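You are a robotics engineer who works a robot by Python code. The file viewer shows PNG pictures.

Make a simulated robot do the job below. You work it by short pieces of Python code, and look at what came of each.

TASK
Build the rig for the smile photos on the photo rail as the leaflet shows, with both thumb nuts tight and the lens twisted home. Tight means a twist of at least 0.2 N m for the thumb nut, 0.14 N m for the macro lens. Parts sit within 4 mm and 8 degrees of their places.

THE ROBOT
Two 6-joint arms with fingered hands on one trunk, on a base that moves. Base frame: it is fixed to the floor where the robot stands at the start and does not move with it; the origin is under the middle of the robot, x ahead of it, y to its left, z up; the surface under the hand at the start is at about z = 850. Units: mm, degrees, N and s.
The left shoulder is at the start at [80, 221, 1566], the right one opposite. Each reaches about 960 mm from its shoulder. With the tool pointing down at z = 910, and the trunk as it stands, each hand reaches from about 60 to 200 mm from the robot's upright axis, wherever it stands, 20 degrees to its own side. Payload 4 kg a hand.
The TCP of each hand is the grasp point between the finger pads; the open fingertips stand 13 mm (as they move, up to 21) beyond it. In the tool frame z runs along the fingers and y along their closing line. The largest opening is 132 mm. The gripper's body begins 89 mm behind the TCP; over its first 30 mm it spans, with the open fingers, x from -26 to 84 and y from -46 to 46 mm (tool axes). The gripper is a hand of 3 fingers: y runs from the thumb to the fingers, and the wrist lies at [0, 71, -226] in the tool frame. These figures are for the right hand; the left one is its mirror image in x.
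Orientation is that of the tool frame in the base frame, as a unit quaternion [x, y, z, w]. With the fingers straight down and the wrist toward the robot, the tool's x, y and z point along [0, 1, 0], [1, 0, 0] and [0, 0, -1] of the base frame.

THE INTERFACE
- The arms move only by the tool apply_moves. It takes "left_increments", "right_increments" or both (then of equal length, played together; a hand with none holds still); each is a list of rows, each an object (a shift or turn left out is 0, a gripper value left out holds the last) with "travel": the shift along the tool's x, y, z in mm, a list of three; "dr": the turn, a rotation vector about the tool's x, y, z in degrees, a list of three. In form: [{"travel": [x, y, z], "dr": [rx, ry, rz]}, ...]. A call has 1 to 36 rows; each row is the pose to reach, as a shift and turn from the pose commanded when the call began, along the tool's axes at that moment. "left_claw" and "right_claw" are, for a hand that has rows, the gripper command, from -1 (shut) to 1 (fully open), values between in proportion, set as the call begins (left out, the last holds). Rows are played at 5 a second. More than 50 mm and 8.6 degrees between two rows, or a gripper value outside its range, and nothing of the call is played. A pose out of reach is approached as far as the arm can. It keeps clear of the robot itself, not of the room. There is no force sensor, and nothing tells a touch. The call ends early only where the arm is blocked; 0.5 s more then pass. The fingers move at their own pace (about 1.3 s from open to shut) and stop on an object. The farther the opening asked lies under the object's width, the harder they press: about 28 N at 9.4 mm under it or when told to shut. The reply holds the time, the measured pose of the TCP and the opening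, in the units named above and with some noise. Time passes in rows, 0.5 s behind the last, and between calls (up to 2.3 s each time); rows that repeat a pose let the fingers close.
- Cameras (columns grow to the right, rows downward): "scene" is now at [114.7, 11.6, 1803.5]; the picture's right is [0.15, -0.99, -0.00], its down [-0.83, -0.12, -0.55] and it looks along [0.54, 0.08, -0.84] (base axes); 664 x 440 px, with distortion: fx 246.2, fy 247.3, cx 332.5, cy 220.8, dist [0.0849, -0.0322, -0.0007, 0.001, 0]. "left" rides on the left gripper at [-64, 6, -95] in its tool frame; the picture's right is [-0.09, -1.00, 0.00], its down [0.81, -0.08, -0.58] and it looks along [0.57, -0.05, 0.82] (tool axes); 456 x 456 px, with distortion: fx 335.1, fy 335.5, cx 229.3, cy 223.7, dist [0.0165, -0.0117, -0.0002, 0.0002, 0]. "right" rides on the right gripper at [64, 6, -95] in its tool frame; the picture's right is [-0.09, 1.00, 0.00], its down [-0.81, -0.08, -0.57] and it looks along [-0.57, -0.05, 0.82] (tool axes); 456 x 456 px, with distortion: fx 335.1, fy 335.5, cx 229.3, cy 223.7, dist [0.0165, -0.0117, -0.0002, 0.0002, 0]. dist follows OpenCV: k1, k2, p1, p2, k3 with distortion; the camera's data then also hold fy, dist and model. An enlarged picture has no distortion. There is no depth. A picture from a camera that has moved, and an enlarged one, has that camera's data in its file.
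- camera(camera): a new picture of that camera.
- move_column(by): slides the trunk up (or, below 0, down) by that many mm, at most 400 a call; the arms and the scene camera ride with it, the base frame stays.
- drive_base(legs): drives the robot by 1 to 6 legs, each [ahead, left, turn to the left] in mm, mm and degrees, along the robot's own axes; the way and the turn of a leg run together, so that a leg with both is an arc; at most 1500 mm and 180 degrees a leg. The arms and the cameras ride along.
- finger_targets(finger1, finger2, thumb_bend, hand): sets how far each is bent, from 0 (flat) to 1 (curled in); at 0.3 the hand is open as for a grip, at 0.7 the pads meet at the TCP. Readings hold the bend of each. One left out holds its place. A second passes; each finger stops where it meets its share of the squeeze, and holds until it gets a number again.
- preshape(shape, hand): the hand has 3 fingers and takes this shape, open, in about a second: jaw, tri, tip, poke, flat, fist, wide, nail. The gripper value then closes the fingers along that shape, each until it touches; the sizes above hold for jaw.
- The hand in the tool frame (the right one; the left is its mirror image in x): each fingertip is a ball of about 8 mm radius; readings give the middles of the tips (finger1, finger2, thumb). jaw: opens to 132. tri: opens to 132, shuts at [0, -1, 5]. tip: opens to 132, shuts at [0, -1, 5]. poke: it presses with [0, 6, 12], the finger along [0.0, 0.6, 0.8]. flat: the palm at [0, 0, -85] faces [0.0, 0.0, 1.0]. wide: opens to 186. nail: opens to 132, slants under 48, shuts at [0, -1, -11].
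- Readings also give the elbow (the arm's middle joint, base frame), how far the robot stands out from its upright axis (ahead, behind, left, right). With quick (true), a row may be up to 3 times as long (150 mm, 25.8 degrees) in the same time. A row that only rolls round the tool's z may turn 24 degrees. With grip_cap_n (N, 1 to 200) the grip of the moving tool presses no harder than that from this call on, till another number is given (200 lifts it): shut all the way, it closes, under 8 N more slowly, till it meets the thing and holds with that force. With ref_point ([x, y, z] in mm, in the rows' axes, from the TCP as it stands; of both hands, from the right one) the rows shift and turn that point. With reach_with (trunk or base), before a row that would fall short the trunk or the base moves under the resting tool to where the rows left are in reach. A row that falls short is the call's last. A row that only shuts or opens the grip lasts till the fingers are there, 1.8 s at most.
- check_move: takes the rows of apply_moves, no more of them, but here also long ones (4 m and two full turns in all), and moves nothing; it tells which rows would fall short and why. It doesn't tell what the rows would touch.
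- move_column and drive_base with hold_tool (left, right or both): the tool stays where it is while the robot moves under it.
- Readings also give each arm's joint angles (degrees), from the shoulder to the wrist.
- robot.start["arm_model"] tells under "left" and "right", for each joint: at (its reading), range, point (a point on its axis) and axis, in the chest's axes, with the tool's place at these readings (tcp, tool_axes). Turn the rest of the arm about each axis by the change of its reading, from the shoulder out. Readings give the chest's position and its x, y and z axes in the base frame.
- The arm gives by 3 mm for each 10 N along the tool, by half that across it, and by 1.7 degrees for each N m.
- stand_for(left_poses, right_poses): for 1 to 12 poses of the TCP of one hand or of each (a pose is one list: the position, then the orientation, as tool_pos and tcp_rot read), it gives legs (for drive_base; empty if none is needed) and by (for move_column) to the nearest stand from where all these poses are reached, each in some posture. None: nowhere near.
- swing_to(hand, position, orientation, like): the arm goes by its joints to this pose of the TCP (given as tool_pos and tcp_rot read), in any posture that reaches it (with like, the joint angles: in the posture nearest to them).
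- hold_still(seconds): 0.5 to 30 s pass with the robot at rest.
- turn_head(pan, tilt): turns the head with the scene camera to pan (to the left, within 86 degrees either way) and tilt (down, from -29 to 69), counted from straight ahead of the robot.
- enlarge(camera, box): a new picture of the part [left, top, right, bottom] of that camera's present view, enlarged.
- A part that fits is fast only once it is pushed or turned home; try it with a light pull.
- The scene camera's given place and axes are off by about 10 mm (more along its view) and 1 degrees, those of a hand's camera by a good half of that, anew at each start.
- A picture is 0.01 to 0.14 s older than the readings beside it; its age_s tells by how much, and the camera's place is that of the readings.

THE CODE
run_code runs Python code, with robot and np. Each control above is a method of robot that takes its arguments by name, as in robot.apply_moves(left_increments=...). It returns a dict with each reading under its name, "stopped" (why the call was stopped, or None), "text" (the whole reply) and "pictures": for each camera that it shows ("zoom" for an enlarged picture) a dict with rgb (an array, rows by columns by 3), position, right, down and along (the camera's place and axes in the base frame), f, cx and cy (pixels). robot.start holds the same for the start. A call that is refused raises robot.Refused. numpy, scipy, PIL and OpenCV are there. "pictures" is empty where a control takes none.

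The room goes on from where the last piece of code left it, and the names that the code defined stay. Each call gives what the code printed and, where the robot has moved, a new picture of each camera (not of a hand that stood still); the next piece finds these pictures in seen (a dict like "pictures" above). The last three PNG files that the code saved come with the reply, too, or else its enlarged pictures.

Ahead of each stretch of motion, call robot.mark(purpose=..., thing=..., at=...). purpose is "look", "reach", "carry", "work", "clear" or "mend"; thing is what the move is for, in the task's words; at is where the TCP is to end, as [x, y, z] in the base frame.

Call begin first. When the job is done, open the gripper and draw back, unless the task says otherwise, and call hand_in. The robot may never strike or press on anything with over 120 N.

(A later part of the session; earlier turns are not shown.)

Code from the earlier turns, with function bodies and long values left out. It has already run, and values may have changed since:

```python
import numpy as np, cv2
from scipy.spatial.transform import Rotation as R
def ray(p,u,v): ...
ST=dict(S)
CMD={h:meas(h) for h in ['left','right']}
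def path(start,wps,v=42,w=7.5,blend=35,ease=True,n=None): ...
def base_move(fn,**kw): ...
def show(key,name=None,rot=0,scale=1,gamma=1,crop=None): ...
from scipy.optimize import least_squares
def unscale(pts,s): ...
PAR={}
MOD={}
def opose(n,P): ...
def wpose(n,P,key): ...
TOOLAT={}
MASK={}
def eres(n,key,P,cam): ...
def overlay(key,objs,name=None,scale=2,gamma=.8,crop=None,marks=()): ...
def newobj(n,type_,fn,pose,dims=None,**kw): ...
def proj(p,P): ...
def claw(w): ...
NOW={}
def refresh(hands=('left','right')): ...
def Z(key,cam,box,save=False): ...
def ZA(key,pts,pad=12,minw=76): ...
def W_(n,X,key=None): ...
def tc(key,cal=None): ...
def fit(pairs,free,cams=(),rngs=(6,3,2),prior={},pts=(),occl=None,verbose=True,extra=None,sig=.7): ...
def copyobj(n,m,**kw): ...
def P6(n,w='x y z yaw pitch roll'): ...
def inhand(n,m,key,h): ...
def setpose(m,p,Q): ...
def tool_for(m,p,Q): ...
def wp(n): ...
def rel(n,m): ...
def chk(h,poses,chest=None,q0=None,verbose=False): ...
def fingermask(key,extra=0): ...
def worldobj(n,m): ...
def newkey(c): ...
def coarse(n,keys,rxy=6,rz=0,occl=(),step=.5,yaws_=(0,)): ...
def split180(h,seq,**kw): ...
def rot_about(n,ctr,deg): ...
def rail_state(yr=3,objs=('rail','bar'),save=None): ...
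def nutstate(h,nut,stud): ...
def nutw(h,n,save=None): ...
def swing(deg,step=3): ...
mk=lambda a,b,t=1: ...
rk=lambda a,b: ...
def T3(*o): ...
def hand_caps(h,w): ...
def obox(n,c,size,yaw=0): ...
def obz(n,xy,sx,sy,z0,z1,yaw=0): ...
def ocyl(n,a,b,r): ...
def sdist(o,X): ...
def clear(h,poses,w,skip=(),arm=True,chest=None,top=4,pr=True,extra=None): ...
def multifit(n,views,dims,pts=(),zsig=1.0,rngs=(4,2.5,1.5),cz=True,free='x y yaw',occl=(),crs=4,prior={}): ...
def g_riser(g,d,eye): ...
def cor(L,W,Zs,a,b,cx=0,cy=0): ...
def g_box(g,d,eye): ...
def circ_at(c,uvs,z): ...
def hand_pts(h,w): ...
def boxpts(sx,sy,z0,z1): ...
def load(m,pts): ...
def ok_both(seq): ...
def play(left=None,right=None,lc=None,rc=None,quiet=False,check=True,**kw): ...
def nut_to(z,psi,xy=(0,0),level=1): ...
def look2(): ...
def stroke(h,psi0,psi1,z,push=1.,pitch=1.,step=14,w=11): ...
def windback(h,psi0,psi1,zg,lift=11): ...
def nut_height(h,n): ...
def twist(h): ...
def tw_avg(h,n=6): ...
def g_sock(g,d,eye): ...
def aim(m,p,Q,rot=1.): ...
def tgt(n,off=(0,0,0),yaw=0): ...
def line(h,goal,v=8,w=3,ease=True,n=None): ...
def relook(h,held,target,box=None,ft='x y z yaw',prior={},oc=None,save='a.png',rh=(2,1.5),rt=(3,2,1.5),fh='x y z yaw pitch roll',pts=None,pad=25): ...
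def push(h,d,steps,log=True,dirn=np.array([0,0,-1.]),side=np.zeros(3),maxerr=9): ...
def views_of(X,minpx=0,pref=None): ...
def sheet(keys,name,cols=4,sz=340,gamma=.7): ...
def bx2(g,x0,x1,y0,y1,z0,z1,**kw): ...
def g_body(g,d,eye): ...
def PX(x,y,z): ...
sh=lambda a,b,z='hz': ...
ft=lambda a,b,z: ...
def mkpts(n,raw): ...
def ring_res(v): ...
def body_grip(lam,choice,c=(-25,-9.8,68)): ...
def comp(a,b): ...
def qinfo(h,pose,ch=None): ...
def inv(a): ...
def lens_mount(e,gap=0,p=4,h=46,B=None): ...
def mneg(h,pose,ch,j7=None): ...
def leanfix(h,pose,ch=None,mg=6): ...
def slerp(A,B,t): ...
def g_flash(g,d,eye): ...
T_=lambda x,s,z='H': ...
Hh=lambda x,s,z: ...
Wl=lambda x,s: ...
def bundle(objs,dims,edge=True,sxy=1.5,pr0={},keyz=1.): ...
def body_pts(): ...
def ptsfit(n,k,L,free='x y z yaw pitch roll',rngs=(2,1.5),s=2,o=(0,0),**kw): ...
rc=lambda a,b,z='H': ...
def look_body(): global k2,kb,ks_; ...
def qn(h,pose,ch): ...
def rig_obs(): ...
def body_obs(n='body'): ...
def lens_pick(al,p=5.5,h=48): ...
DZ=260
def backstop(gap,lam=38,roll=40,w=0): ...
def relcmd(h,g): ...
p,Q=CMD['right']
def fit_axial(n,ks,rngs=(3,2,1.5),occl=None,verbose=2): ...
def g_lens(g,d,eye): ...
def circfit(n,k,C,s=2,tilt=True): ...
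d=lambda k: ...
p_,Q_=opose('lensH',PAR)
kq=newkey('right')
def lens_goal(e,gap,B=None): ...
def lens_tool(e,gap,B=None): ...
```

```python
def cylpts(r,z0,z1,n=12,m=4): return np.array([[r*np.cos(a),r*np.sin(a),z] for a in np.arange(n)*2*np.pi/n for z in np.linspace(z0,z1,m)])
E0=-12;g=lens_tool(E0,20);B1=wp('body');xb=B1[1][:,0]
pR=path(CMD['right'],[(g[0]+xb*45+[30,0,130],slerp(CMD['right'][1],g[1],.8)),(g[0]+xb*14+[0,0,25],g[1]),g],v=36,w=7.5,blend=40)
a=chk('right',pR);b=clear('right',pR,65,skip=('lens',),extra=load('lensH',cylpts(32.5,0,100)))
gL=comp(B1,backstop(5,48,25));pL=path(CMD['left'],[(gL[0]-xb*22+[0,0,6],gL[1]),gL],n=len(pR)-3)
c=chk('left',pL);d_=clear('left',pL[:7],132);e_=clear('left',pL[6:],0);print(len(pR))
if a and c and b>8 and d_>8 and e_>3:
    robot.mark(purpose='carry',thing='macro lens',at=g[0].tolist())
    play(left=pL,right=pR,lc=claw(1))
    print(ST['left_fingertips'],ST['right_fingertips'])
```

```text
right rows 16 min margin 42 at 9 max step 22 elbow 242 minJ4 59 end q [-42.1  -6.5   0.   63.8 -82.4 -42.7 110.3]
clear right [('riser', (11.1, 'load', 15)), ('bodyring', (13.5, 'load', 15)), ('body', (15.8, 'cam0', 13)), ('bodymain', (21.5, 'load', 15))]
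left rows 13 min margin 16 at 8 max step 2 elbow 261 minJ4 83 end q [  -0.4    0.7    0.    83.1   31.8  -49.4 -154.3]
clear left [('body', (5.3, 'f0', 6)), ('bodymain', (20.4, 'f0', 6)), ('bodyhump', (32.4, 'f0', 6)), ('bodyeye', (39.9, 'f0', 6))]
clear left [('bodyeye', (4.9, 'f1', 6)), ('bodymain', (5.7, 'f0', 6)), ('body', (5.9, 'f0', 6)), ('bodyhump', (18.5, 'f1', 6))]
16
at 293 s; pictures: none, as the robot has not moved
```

```python
robot.mark(purpose='carry',thing='macro lens',at=g[0].tolist())
play(left=pL,right=pR,lc=claw(1))
print(ST['left_fingertips'],ST['right_fingertips'])
kq=newkey('right');Z(kq,'right',[0,0,456,456]);fingermask(kq);overlay(kq,['lensH','body'],'a.png',2,.55)
ks_=newkey('scene');ZA(ks_,[W_('body',[20,0,55])],pad=20);overlay(ks_,['lensH','body'],'b.png',2,.6)
kb=newkey('left');Z(kb,'left',[0,0,456,456]);fingermask(kb);overlay(kb,['body'],'c.png',1.5,.55)
```

```text
left pos [751.6 271.2 964.8] err [0.4 3.2 2.6] rot err [-0.43, 0.09, -0.44] w 17.7 t 297.7
right pos [713.3 124.7 966.2] err [-1.5 -2.7 -2.4] rot err [0.17, -0.1, 0.53] w 58.3 t 297.7
[[-11.8, 7.8, 5.6], [12.6, 46.8, 4.5], [0.5, -8.6, 4.7]] [[12.2, 35.5, 3.3], [-12.3, 37.1, 4.8], [0.1, -38.6, 4.0]]
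at 300 s; pictures: scene, right, left, a.png, b.png, c.png
```

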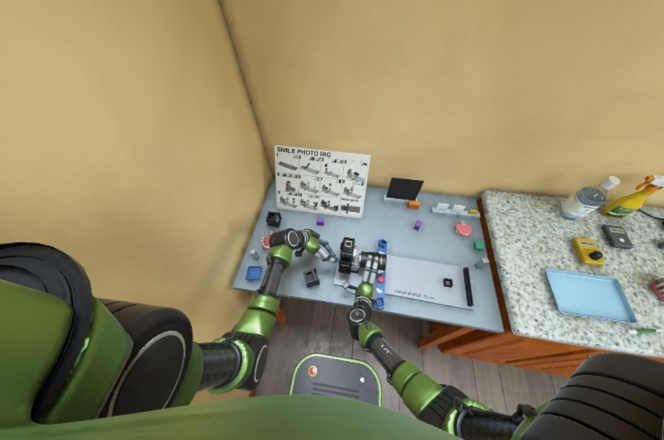

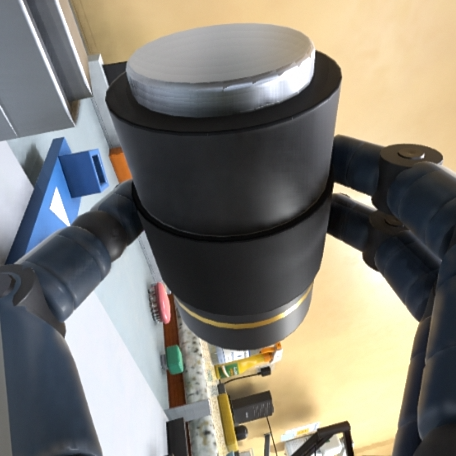

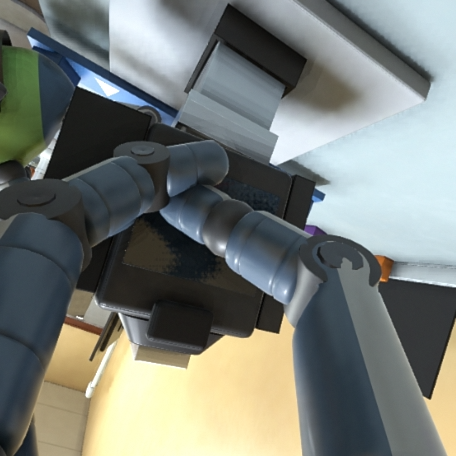

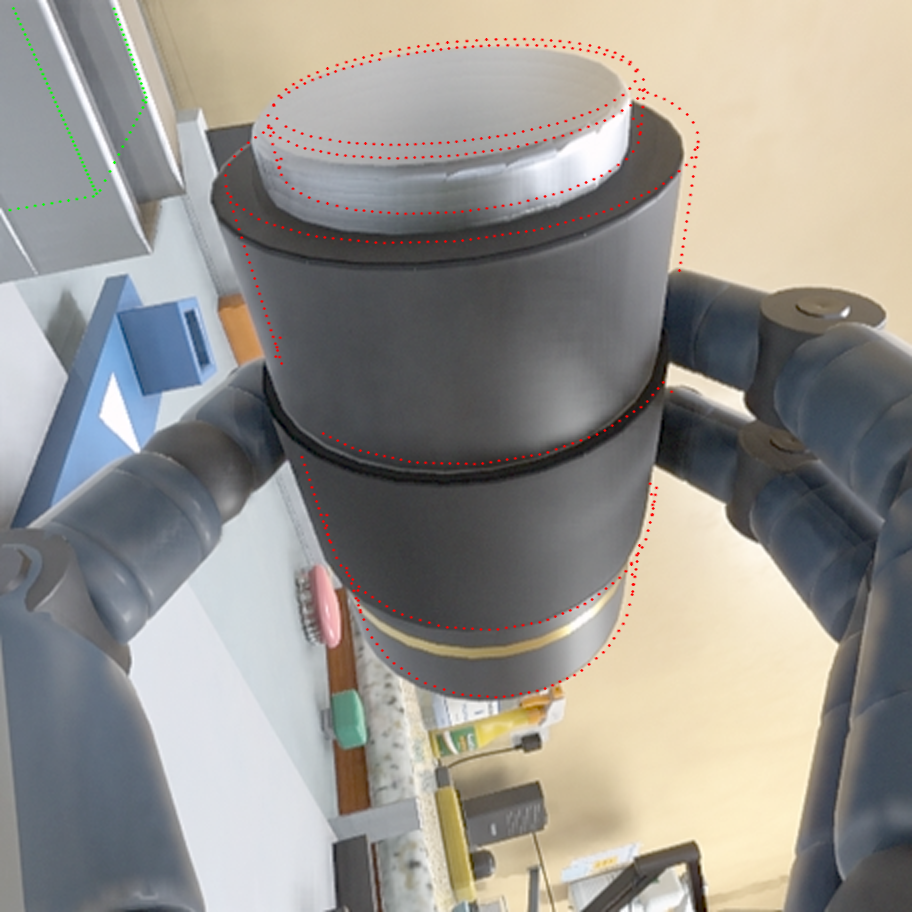

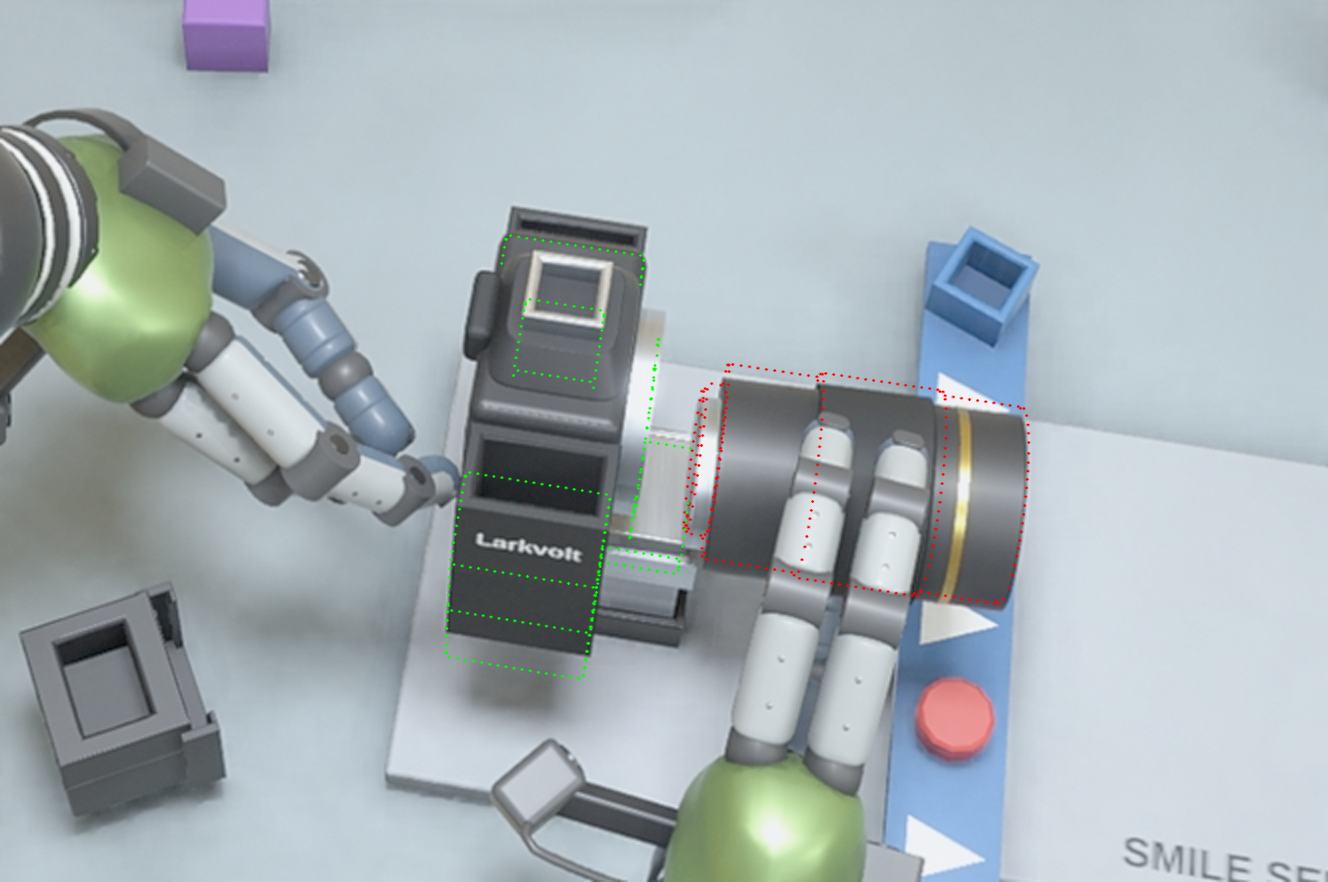

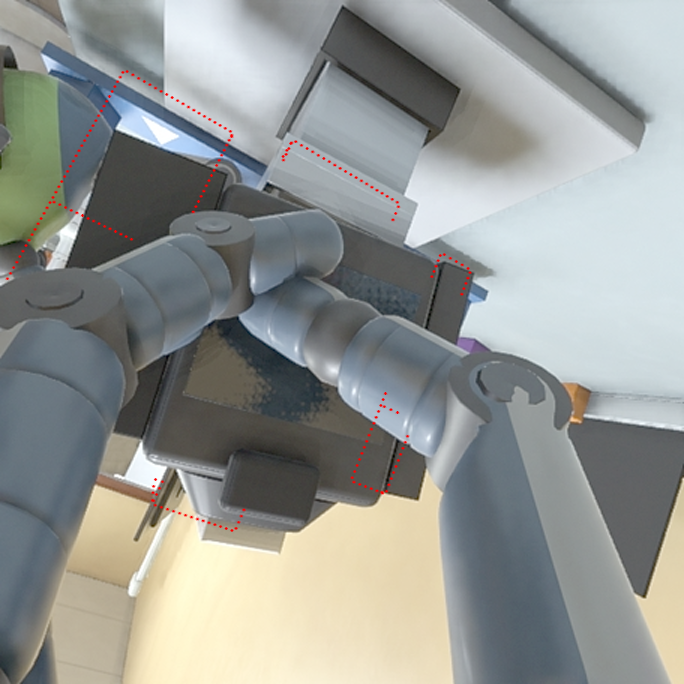

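```python
copyobj('body','bodyT')
L1=[(PX('x0','sy1','sz'),511,207),(PX('x1','sy1','sz'),647,227),(sh(-1,1),531,251),(sh(1,1),614,259),(sh(1,-1),606,319),(sh(-1,-1),524,310),(PX('x0','wy0','z0'),448,632),(PX('x1','wy0','z0'),592,655),(PX('x1','wy0','wz'),607,517),(PX('x1','wy1','wz'),617,445),(PX('x0','wy1','wz'),472,428)]
L2=[(PX('x0','wy0','z0'),114,129),(PX('x0','wy1','z0'),225,183),(PX('x0','sy1','z0'),474,271),(PX('x0','sy0','z0'),441,261),(PX('x0','sy1','sz'),418,500),(PX('x0','sy0','sz'),382,494)]
fit([],P6('bodyT'),pts=mkpts('bodyT',{ks_:(2,(0,0),L1),kb:(1.5,(0,0),L2)}))
print(rel('bodyT','body'))
Z('l43','left',[150,0,330,180]);show('l43','a.png',0,2,.6);Z('r43','right',[0,0,150,150]);show('r43','b.png',0,2,.7)
ks2=newkey('scene');ZA(ks2,[W_('body',[0,-10,20])],pad=8,minw=60);show(ks2,'c.png',0,2,.6)
tp,T=NOW['left'];Bi=inv(wp('body'));print([ (Bi[0]+Bi[1]@(tp+T@np.array(t))).round(1) for t in ST['left_fingertips']])
```

```text
bodyT.x=734.51(0.37)  bodyT.y=199.60(0.63)  bodyT.z=921.00(0.33)  bodyT.yaw=-102.29(0.35)  bodyT.pitch=-1.15(0.42)  bodyT.roll=-7.74(0.22)

(array([2.4, 0.9, 7. ]), array([ 0.1, -1.1, -7.7]))
[array([-72.2, -10.8,  41.4]), array([-47.6, -36. ,  71.1]), array([-69.9,   9.2,  45.2])]
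at 304 s; pictures: a.png, b.png, c.png
```

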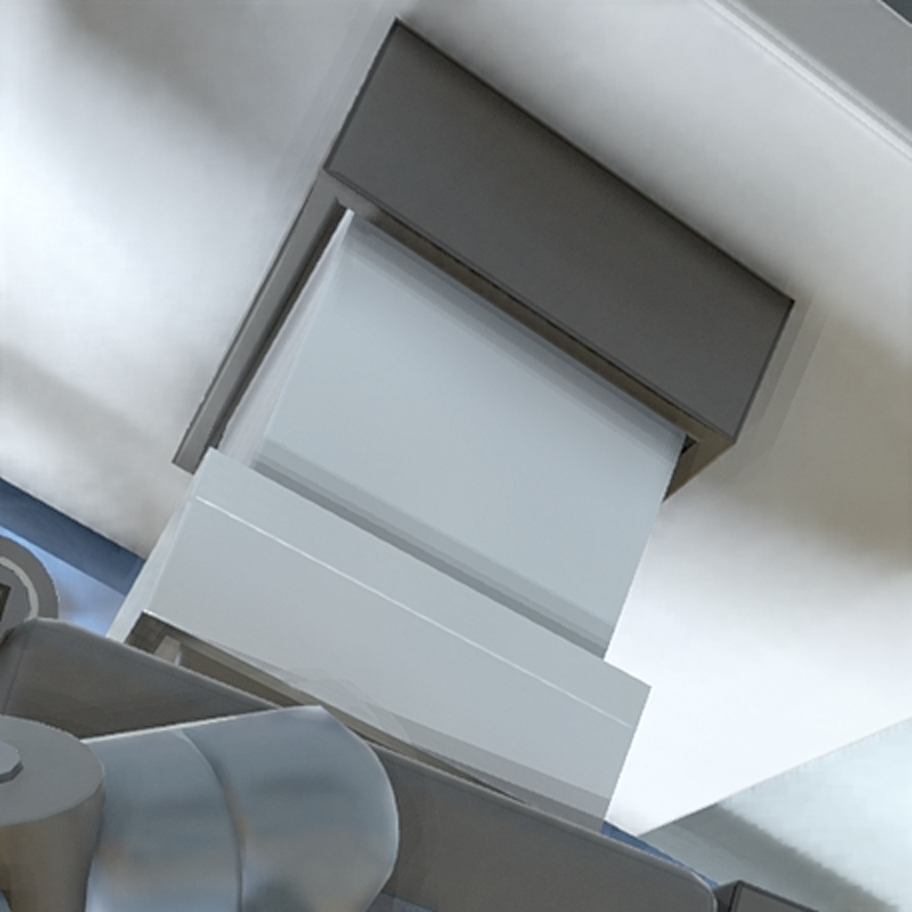

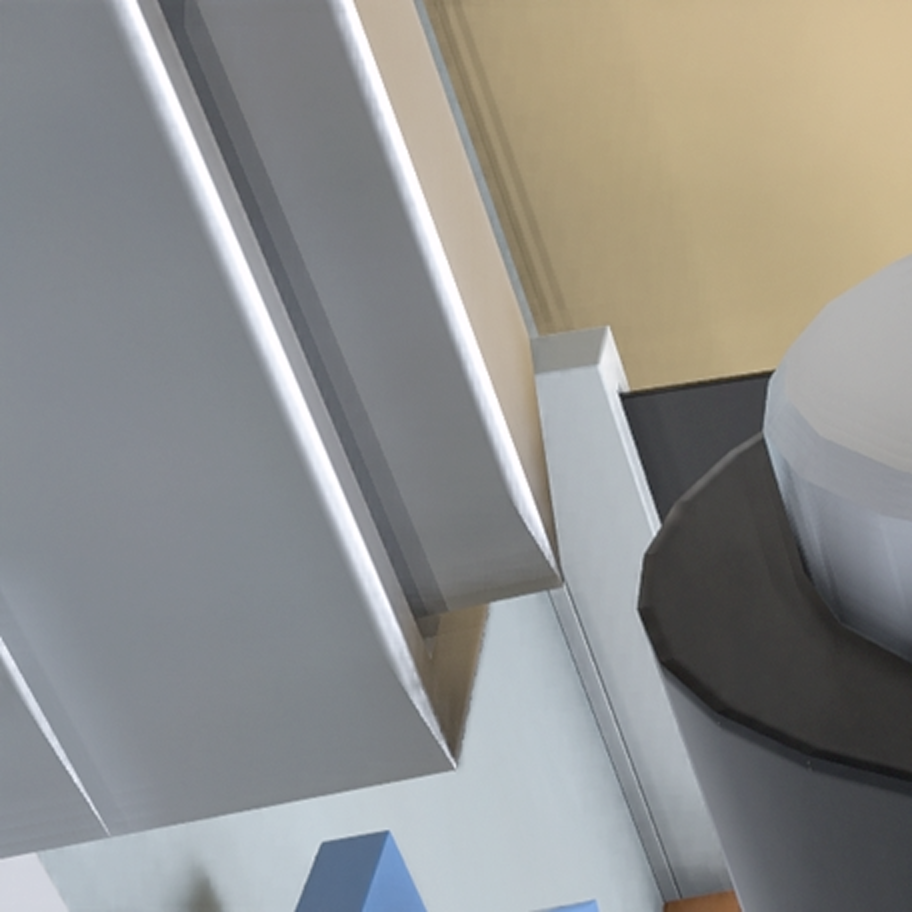

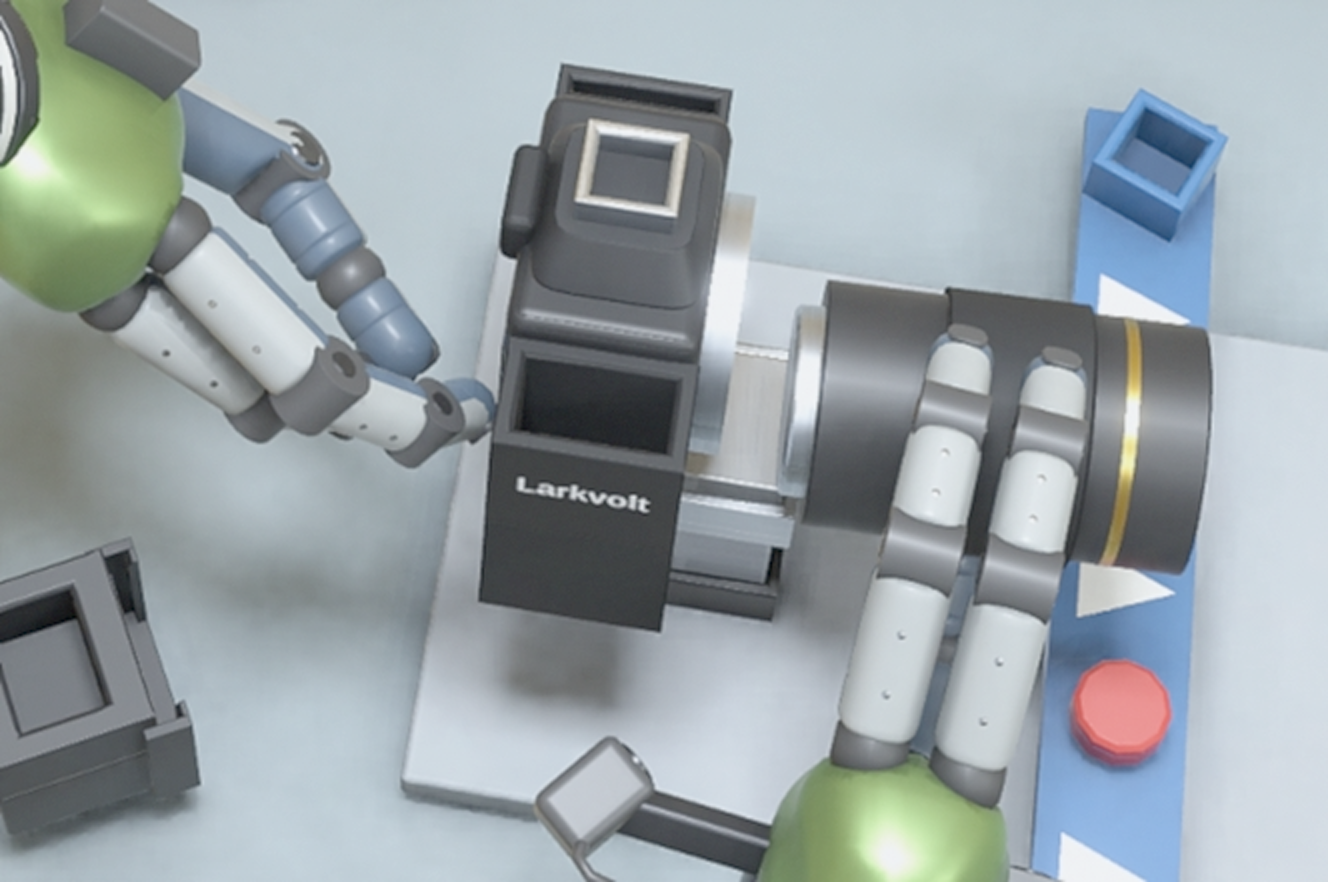

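```python
p,Q=CMD['left'];d_=-xb
seq=[(p+d_*s+B1[1]@np.array([0,-s*.3,-s*.15]),Q) for s in(2,4,6,8,11,14)]
chk('left',seq)
robot.mark(purpose='mend',thing='camera body',at=seq[-1][0].tolist())
play(left=seq);print(ST['left_fingertips'])
ks_=newkey('scene');ZA(ks_,[W_('body',[20,0,55])],pad=20);overlay(ks_,['lensH','body'],'b.png',2,.6)
kb=newkey('left');Z(kb,'left',[0,0,456,456]);fingermask(kb);overlay(kb,['body'],'c.png',1.5,.55)
```

```text
left rows 6 min margin 15 at 5 max step 1 elbow 271 minJ4 83 end q [   1.5    0.4    0.    83.1   33.   -50.2 -156.6]
left pos [750.7 283.8 961.3] err [0.7 1.2 1.3] rot err [-0.25, 0.08, -0.05] w 0.0 t 305.9
[[-11.4, 2.2, 5.0], [11.9, 13.9, 5.3], [0.3, 1.5, 1.0]]
at 306 s; pictures: scene, left, b.png, c.png
```

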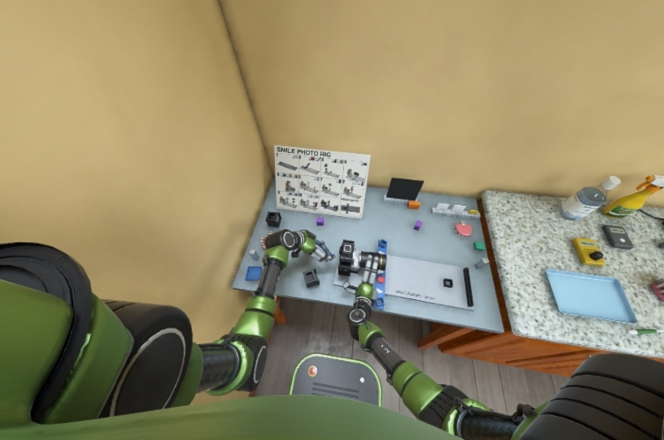

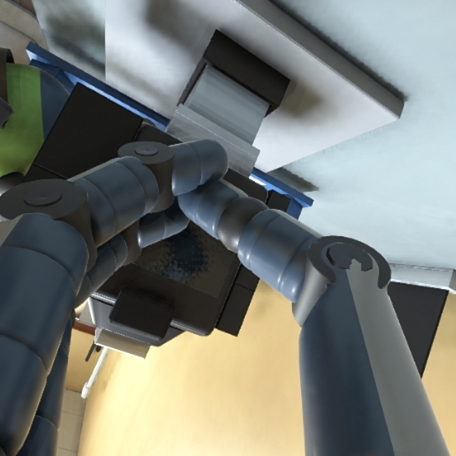

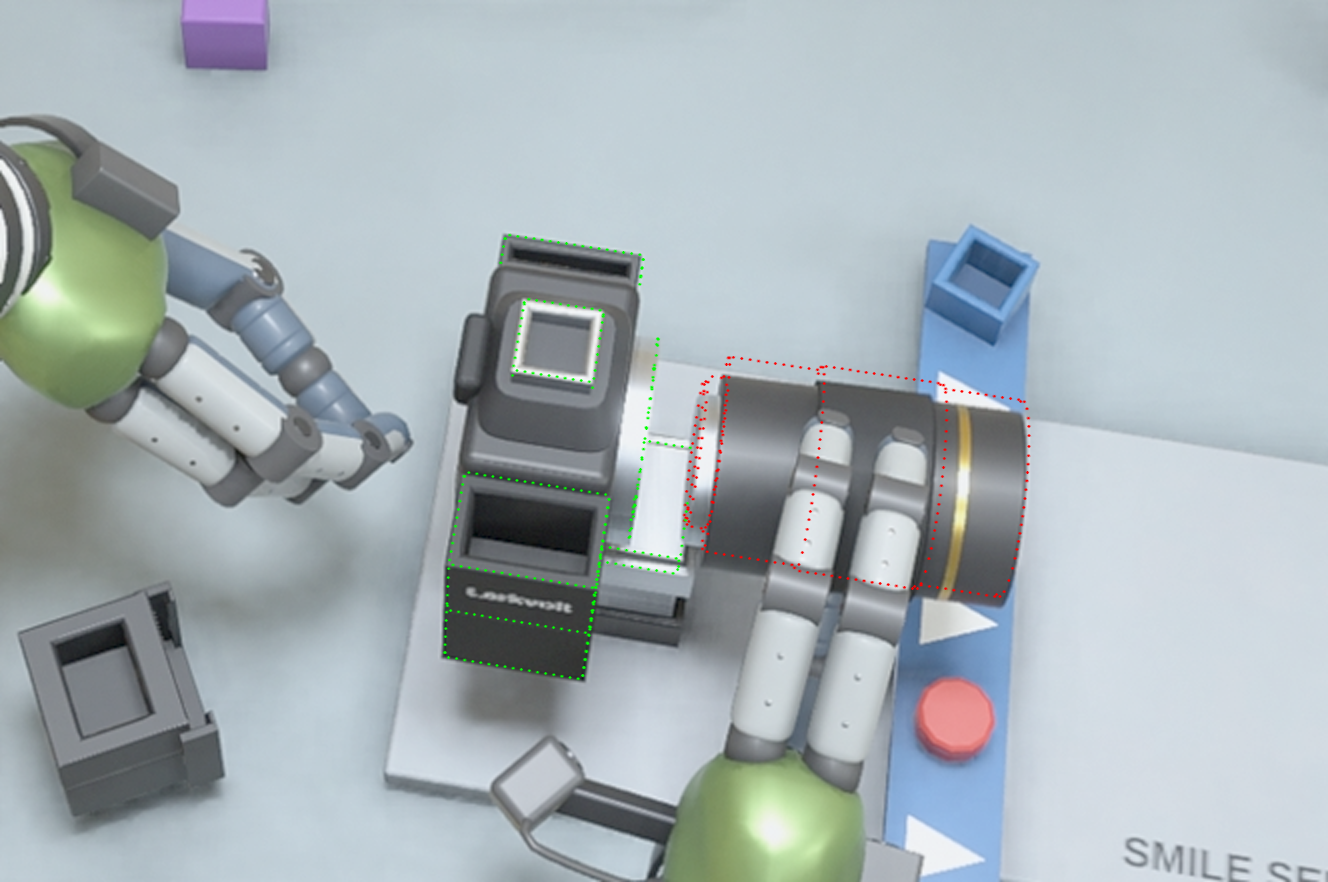

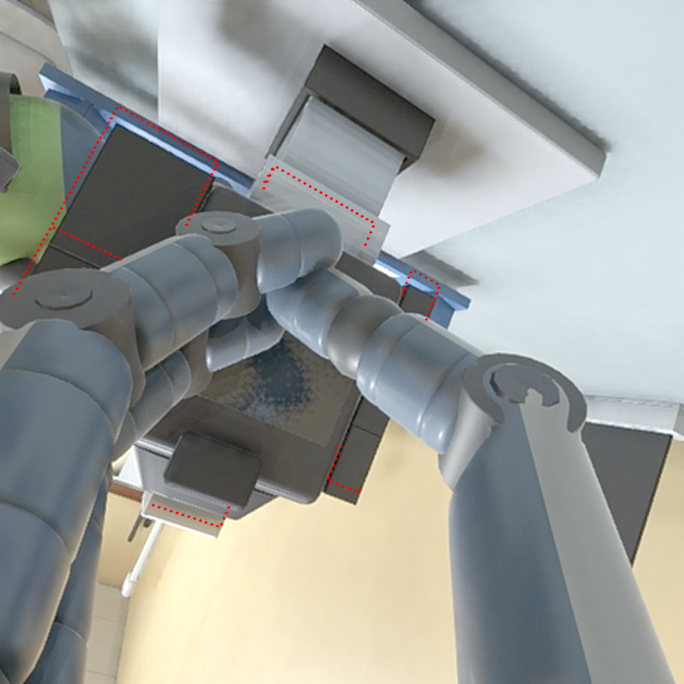

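```python
kq=newkey('right');Z(kq,'right',[0,0,456,456]);fingermask(kq);d=lambda k:PAR['lens:'+k]
circfit('lensH',kq,[(d('r1'),d('z3'),[(212,200),(250,243),(370,264),(520,251),(630,210),(684,152)]),(d('rm'),d('z3'),[(320,223),(420,234),(540,213)]),(d('rm'),d('H'),[(310,176),(420,183),(520,168),(610,129)]),(d('rm')-1,d('H')+1,[(380,55),(490,46),(590,60)]),(d('r2'),d('z2'),[(265,395),(330,462),(450,484),(580,448),(660,385)]),(d('r2'),d('z1'),[(380,605),(480,635),(590,595)]),(d('r1'),0,[(400,673),(500,699),(590,668)])])
fit_axial('lensH',[kq],(2,1.5,1.5))
copyobj('riserS','riserR');Z('r44','right',[0,0,150,150]);copyobj('body','bodyR')
overlay(kq,['lensH','riserR','bodyR'],'a.png',2,.55);overlay('r44',['lensH','riserR','bodyR'],'b.png',2,.7)
def lens_rel(l,b):
    p,Q=comp(inv(wp(b)),wp(l));f=p+Q[:,2]*PAR['lens:z3']-[PAR['body:mx'],0,PAR['body:mz']];a=-Q[:,2]
    return 'gap %.2f y %.2f z %.2f | axis yaw %.2f up %.2f'%(*f,np.degrees(np.arctan2(a[1],a[0])),np.degrees(np.arcsin(a[2])))
print(lens_rel('lensH','body'))
```

```text
[ 0.3  1.2 -0.6 -0.2 -1.4] rms 1.46
lensH.x=-0.74(0.08)  lensH.y=0.53(0.07)  lensH.z=0.15(0.04)  lensH.pitch=0.36(0.05)  lensH.roll=0.28(0.05)
gap 23.89 y -1.24 z -4.57 | axis yaw 1.45 up 0.24
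at 306 s; pictures: a.png, b.png
```

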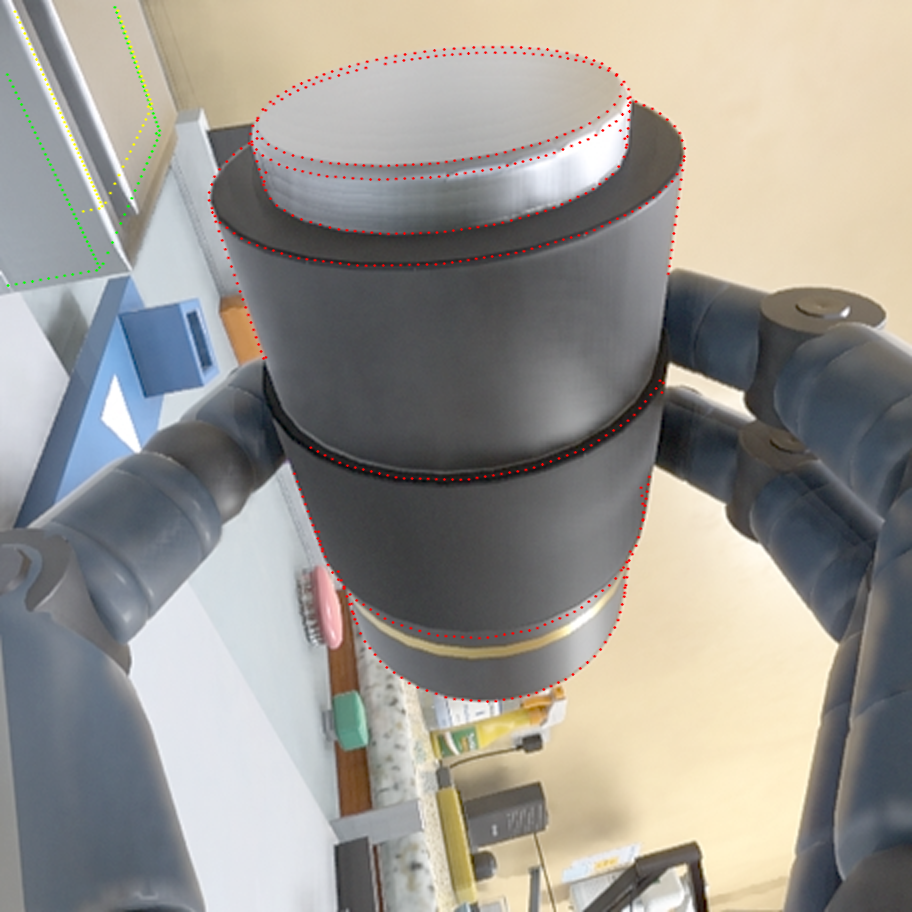

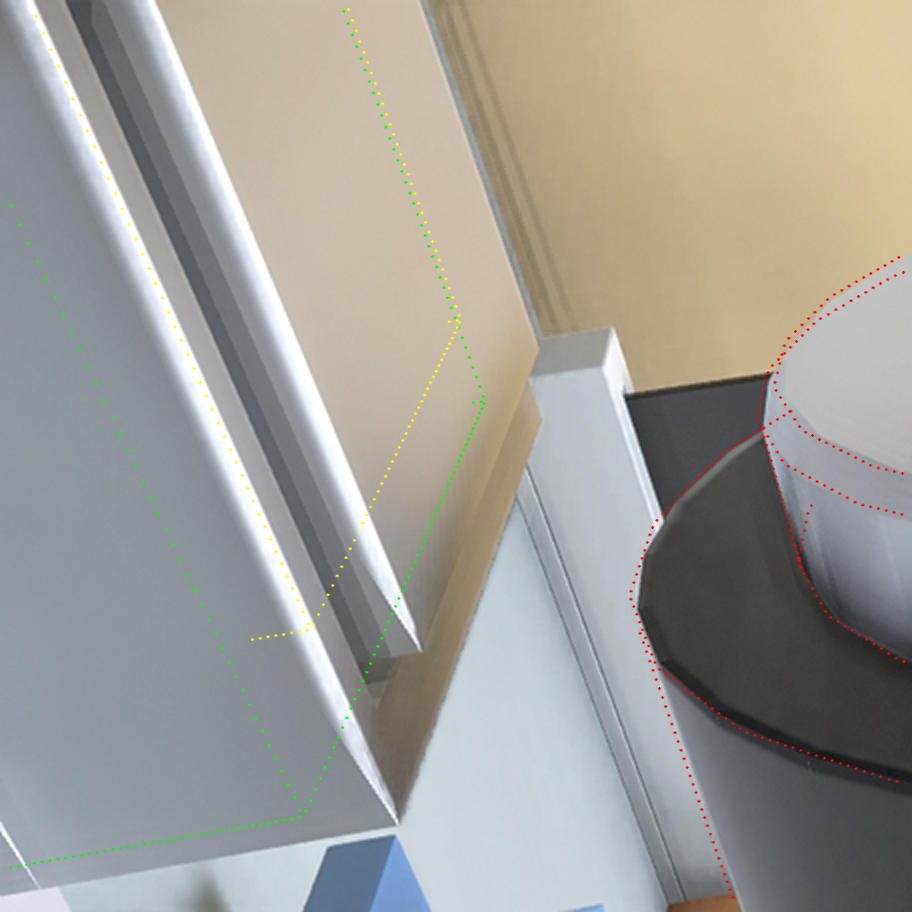

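```python
ptsfit('riserR','r44',[(rc(1,-1),398,822),(rc(1,1),542,420)],free='x y z',rngs=None,verbose=2,prior={'riserR.x':1.5})
fit([('riserR',kq),('riserR','r44')],P6('riserR','x y z'),pts=mkpts('riserR',{'r44':(2,(0,0),[(rc(1,-1),398,822),(rc(1,1),542,420)])}),rngs=(2,1.5),verbose=2,occl=['riserR'])
c=tc('r44');pr_,Qr=wp('riserR')
def on_plane(k,uv,s,n,axis,val):
    c=tc(k);p,Q=wp(n);o=Q.T@(c['position']-p);u=unscale(uv,s);d=Q.T@np.array(ray(c,u[0],u[1])).reshape(-1)[-3:];t=(val-o[axis])/d[axis];return (o+t*d).round(2)
print('foot near',on_plane('r44',(422,652),2,'riserR',1,-20),'foot far',on_plane('r44',(540,345),2,'riserR',1,20),'seam',on_plane('r44',(40,888),2,'riserR',1,-23.9),'rim',on_plane('r44',(398,822),2,'riserR',1,-23.9))
overlay('r44',['riserR'],'b.png',1.5,.7)
# the riser's inner floor from an earlier close view
k='l_100';TOOLAT[k];p,Q=wpose('riserH',PAR,k);copyobj('riser','tmp');setpose('tmp',p,Q)
for uv in[(240,474),(563,497),(238,300)]: print('floor corner',on_plane(k,uv,2,'tmp',0,30.5 if uv[0]>400 else -30.5),on_plane(k,uv,2,'tmp',0,-30.5 if uv[0]>400 else 30.5),on_plane(k,uv,2,'tmp',1,20.5),on_plane(k,uv,2,'tmp',1,-20.5))
```

```text
riserR.x=735.60(0.73)  riserR.y=199.81(0.47)  riserR.z=866.17(0.24)
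riserR.x=736.63(0.23)  riserR.y=199.01(0.16)  riserR.z=865.91(0.08)
foot near [ 29.7 -20.   63.2] foot far [29.6 20.  63.2] seam [ 34.1 -23.9  49.1] rim [ 34.  -23.9  61.2]
floor corner [-30.5 -18.6  52.4] [ 30.5 135.4 243.1] [-15.   20.5 100.8] [-31.3 -20.5  50. ]
floor corner [ 30.5 -21.3  48.2] [-30.5 146.  257.1] [ 15.2  20.5 100.4] [ 30.2 -20.5  49.2]
floor corner [-30.5  11.8  44.2] [ 30.5 106.4 250.9] [-24.9  20.5  63.2] [-51.3 -20.5 -26.3]
at 306 s; pictures: b.png
```

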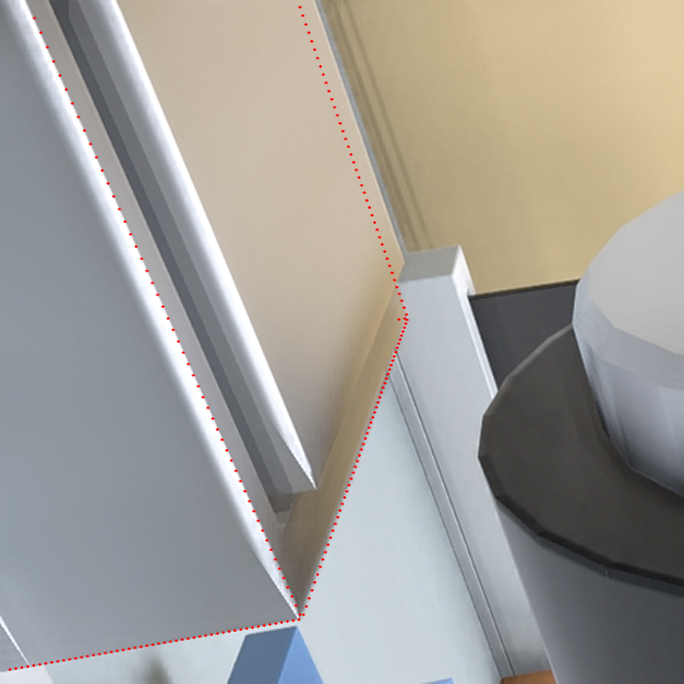

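```python
pr_,Qr=wp('riserR');setpose('bodyR',pr_+[0,0,50.2],wp('body')[1]);print('right cam',lens_rel('lensH','bodyR'))
def head_lens(save='b.png',first=False):
    global ks_
    ks_=newkey('scene');ZA(ks_,[W_('body',[25,0,55])],pad=16,minw=60)
    PAR['body.z']=915.5;oc=['body','lensS']
    worldobj('lensH','lensS');PAR['lensS.z']+=PAR['body.z']-PAR['bodyR.z']
    p,Q=wp('lensS');sh_=wp('body')[0]-wp('bodyR')[0];setpose('lensS',p+[sh_[0],sh_[1],0],Q)
    c=tc(ks_);M=[]
    for h in('right','left'):
        tp,T=NOW[h];X,Rr,N=hand_pts(h,ST[h+'_gripper_width']+4);Y=tp+X@T.T;U_=proj(c,Y);rad=(Rr+3.5)*c['f']/((Y-c['position'])@c['along'])
        for u,r,n,y in zip(U_,rad,N,Y):
            if n[0] in 'fcp' and y[2]>950: M.append([(u[0]+r*np.cos(a),u[1]+r*np.sin(a)) for a in np.arange(8)*np.pi/4])
    MASK[ks_]=M[::2]
    coarse('body',[ks_],2,0,occl=oc);fit([('body',ks_)],P6('body','x y yaw'),rngs=(2,1.5),occl=oc,verbose=2)
    # lens: shift in the plane and yaw only
    p,Q=wp('lensS');newobj('lf','none',lambda g,d,e:None,[*(p+Q[:,2]*50),0]);copyobj('lensS','lensS',parent='lf');setpose('lensS',-Q[:,2]*50,Q)
    best=None;x0=np.array([PAR['lf.x'],PAR['lf.y']]);B=wp('body')[1]
    for dy in(-3,-1.5,0,1.5,3):
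      for dx in(-1.5,0,1.5):
        PAR['lf.x'],PAR['lf.y']=x0+(B@np.array([dx,dy,0]))[:2];PAR['lf.yaw']=0
        fit([('lensS',ks_)],P6('lf','x y yaw'),rngs=(2,1.5),occl=oc,verbose=False);e=eres('lensS',ks_,PAR,c);s=np.sum(np.abs(e)<.5)
        if best is None or s>best[0]: best=(s,[PAR[q] for q in P6('lf','x y yaw')])
    PAR.update(zip(P6('lf','x y yaw'),best[1]));worldobj('lensS','lensS')
    print('head',lens_rel('lensS','body'),best[0]);overlay(ks_,oc,save,2,.6)
head_lens()
```

```text
right cam gap 21.40 y -4.30 z -6.68 | axis yaw 1.45 up 0.24
body.x=733.27(0.05)  body.y=202.27(0.06)  body.yaw=-101.56(0.07)
head gap 22.64 y -4.08 z -6.68 | axis yaw 0.67 up 0.24 68
at 306 s; pictures: b.png
```

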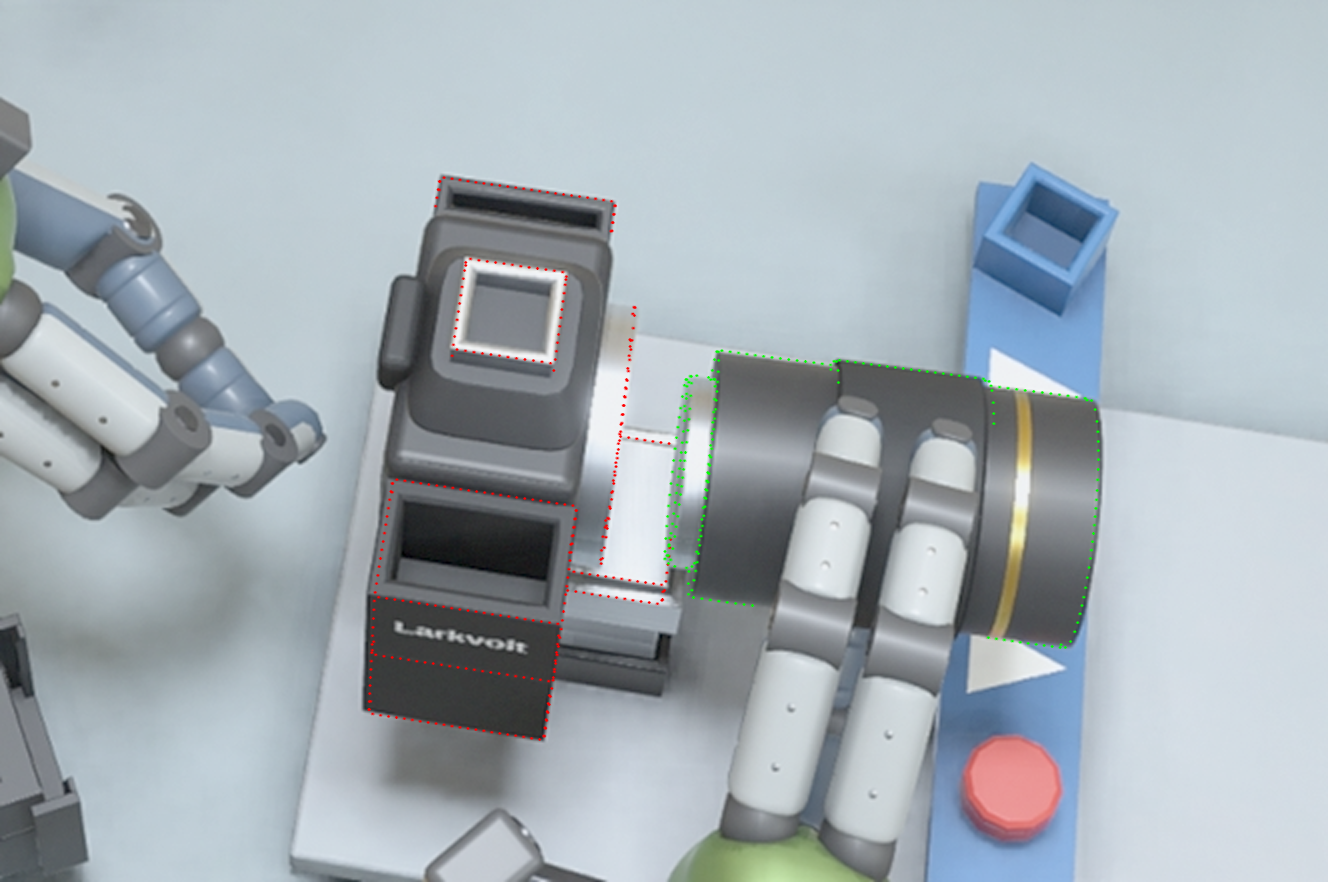

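```python
PAR['bodyR.yaw']=PAR['body.yaw'];copyobj('body','bodyL');PAR['bodyL.z']=917.5
kb=newkey('left');Z(kb,'left',[0,0,456,456]);MASK[kb]=[[(0,175),(60,170),(120,135),(225,135),(240,190),(330,225),(395,240),(456,456),(295,456),(295,305),(235,260),(190,235),(135,265),(85,300),(60,456),(0,456)]]
ptsfit('bodyL',kb,[(PX('x0','wy0','z0'),117,125),(PX('x0','wy1','z0'),214,174),(PX('x0','sy1','sz'),356,505),(PX('x0','sy0','sz'),325,494),(sh(-1,1),217,537),(sh(-1,-1),142,516)],s=1.5,free='x y z',verbose=2)
overlay(kb,['bodyL'],'c.png',1.5,.55)
def left_stop(gap,w=8):
    tp,T=NOW['left'];tip=tp+T@np.array([12,w/2+8.3,5]);B=wp('bodyL');goal=B[0]+B[1]@np.array([-41.6-8-gap,-2,55.5]);print('tip now',(B[1].T@(tip-B[0])).round(1));return CMD['left'][0]+goal-tip,CMD['left'][1]
gL=left_stop(1.5);pL=line('left',gL,5)
g=aim('lensH',*lens_goal(E0,10,wp('bodyR')));pR=path(CMD['right'],[(g[0]+xb*6,g[1]),g],v=4,blend=3)
a=chk('left',pL);b=chk('right',pR);body_obs('bodyL');clear('left',pL,8);body_obs('bodyR');clear('right',pR,65,skip=('lens',))
```

```text
bodyL.x=735.45(0.07)  bodyL.y=200.67(0.16)  bodyL.z=918.00(0.09)
tip now [-70.1  -8.   52. ]
left rows 6 min margin 16 at 0 max step 1 elbow 272 minJ4 83 end q [  -1.4    1.2    0.    82.8   31.   -49.2 -153. ]
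right rows 6 min margin 60 at 0 max step 1 elbow 248 minJ4 64 end q [-43.1  -5.4   0.   64.2 -80.1 -44.2 108.6]
clear left [('bodymain', (0.8, 'f0', 5)), ('body', (1.0, 'f0', 5)), ('bodyeye', (2.3, 'f1', 5)), ('bodyhump', (15.7, 'f1', 5))]
clear right [('riser', (10.8, 't1', 5)), ('body', (14.1, 'cam0', 5)), ('g_rail', (27.0, 't1', 0)), ('g_bsN', (31.4, 'palm0', 0))]
at 306 s; pictures: c.png
```

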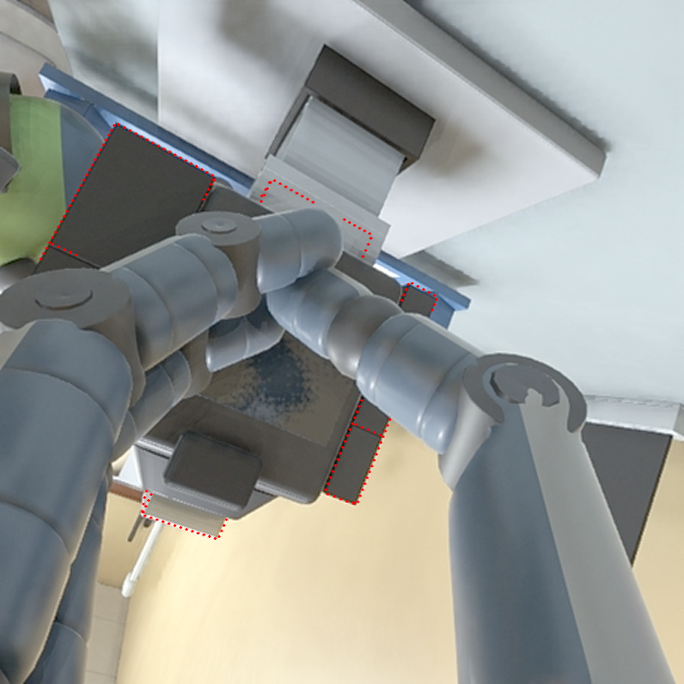

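```python
gL=left_stop(3);pL=line('left',gL,5)
robot.mark(purpose='carry',thing='macro lens',at=g[0].tolist())
play(left=pL,right=pR,lc=claw(8));print(ST['left_fingertips'])
def right_lens(save='a.png',box=[60,0,400,340],fb='x y z'):
    global kq,kq2
    kq=newkey('right');Z(kq,'right',[0,0,456,456]);fingermask(kq)
    kq2=newkey('right');Z(kq2,'right',box);fingermask(kq2);oc=['lensH','bodyR']
    fit_axial('lensH',[kq,kq2],(2,1.5,1.5),occl=oc)
    if fb: fit([('bodyR',kq),('bodyR',kq2)],P6('bodyR',fb),rngs=(3,2,1.5),occl=oc,verbose=2,prior={q:1.5 for q in P6('bodyR','x y z')})
    print('right cam',lens_rel('lensH','bodyR'));overlay(kq,oc,save,2,.55)
right_lens(fb=None);head_lens()
```

```text
tip now [-70.1  -8.   52. ]
left pos [751.4 265.9 963.8] err [-0.9  1.7  0.2] rot err [-0.16, -0.07, -0.05] w 6.7 t 307.5
right pos [720.4 135.3 975.4] err [-0.9 -2.4  0.3] rot err [-0.07, 0.05, 0.22] w 58.3 t 307.5
[[-12.4, 11.4, 5.2], [11.8, 10.8, 5.7], [0.5, -13.1, 4.0]]
lensH.x=-0.08(0.07)  lensH.y=-0.09(0.06)  lensH.z=0.59(0.16)  lensH.pitch=-0.37(0.09)  lensH.roll=0.01(0.07)
right cam gap 8.50 y -1.12 z 2.24 | axis yaw 0.10 up 0.41
body.x=733.29(0.06)  body.y=202.24(0.06)  body.yaw=-101.54(0.07)
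head gap 10.71 y 0.02 z 2.24 | axis yaw 0.29 up 0.41 48
at 307 s; pictures: scene, right, left, a.png, b.png
```

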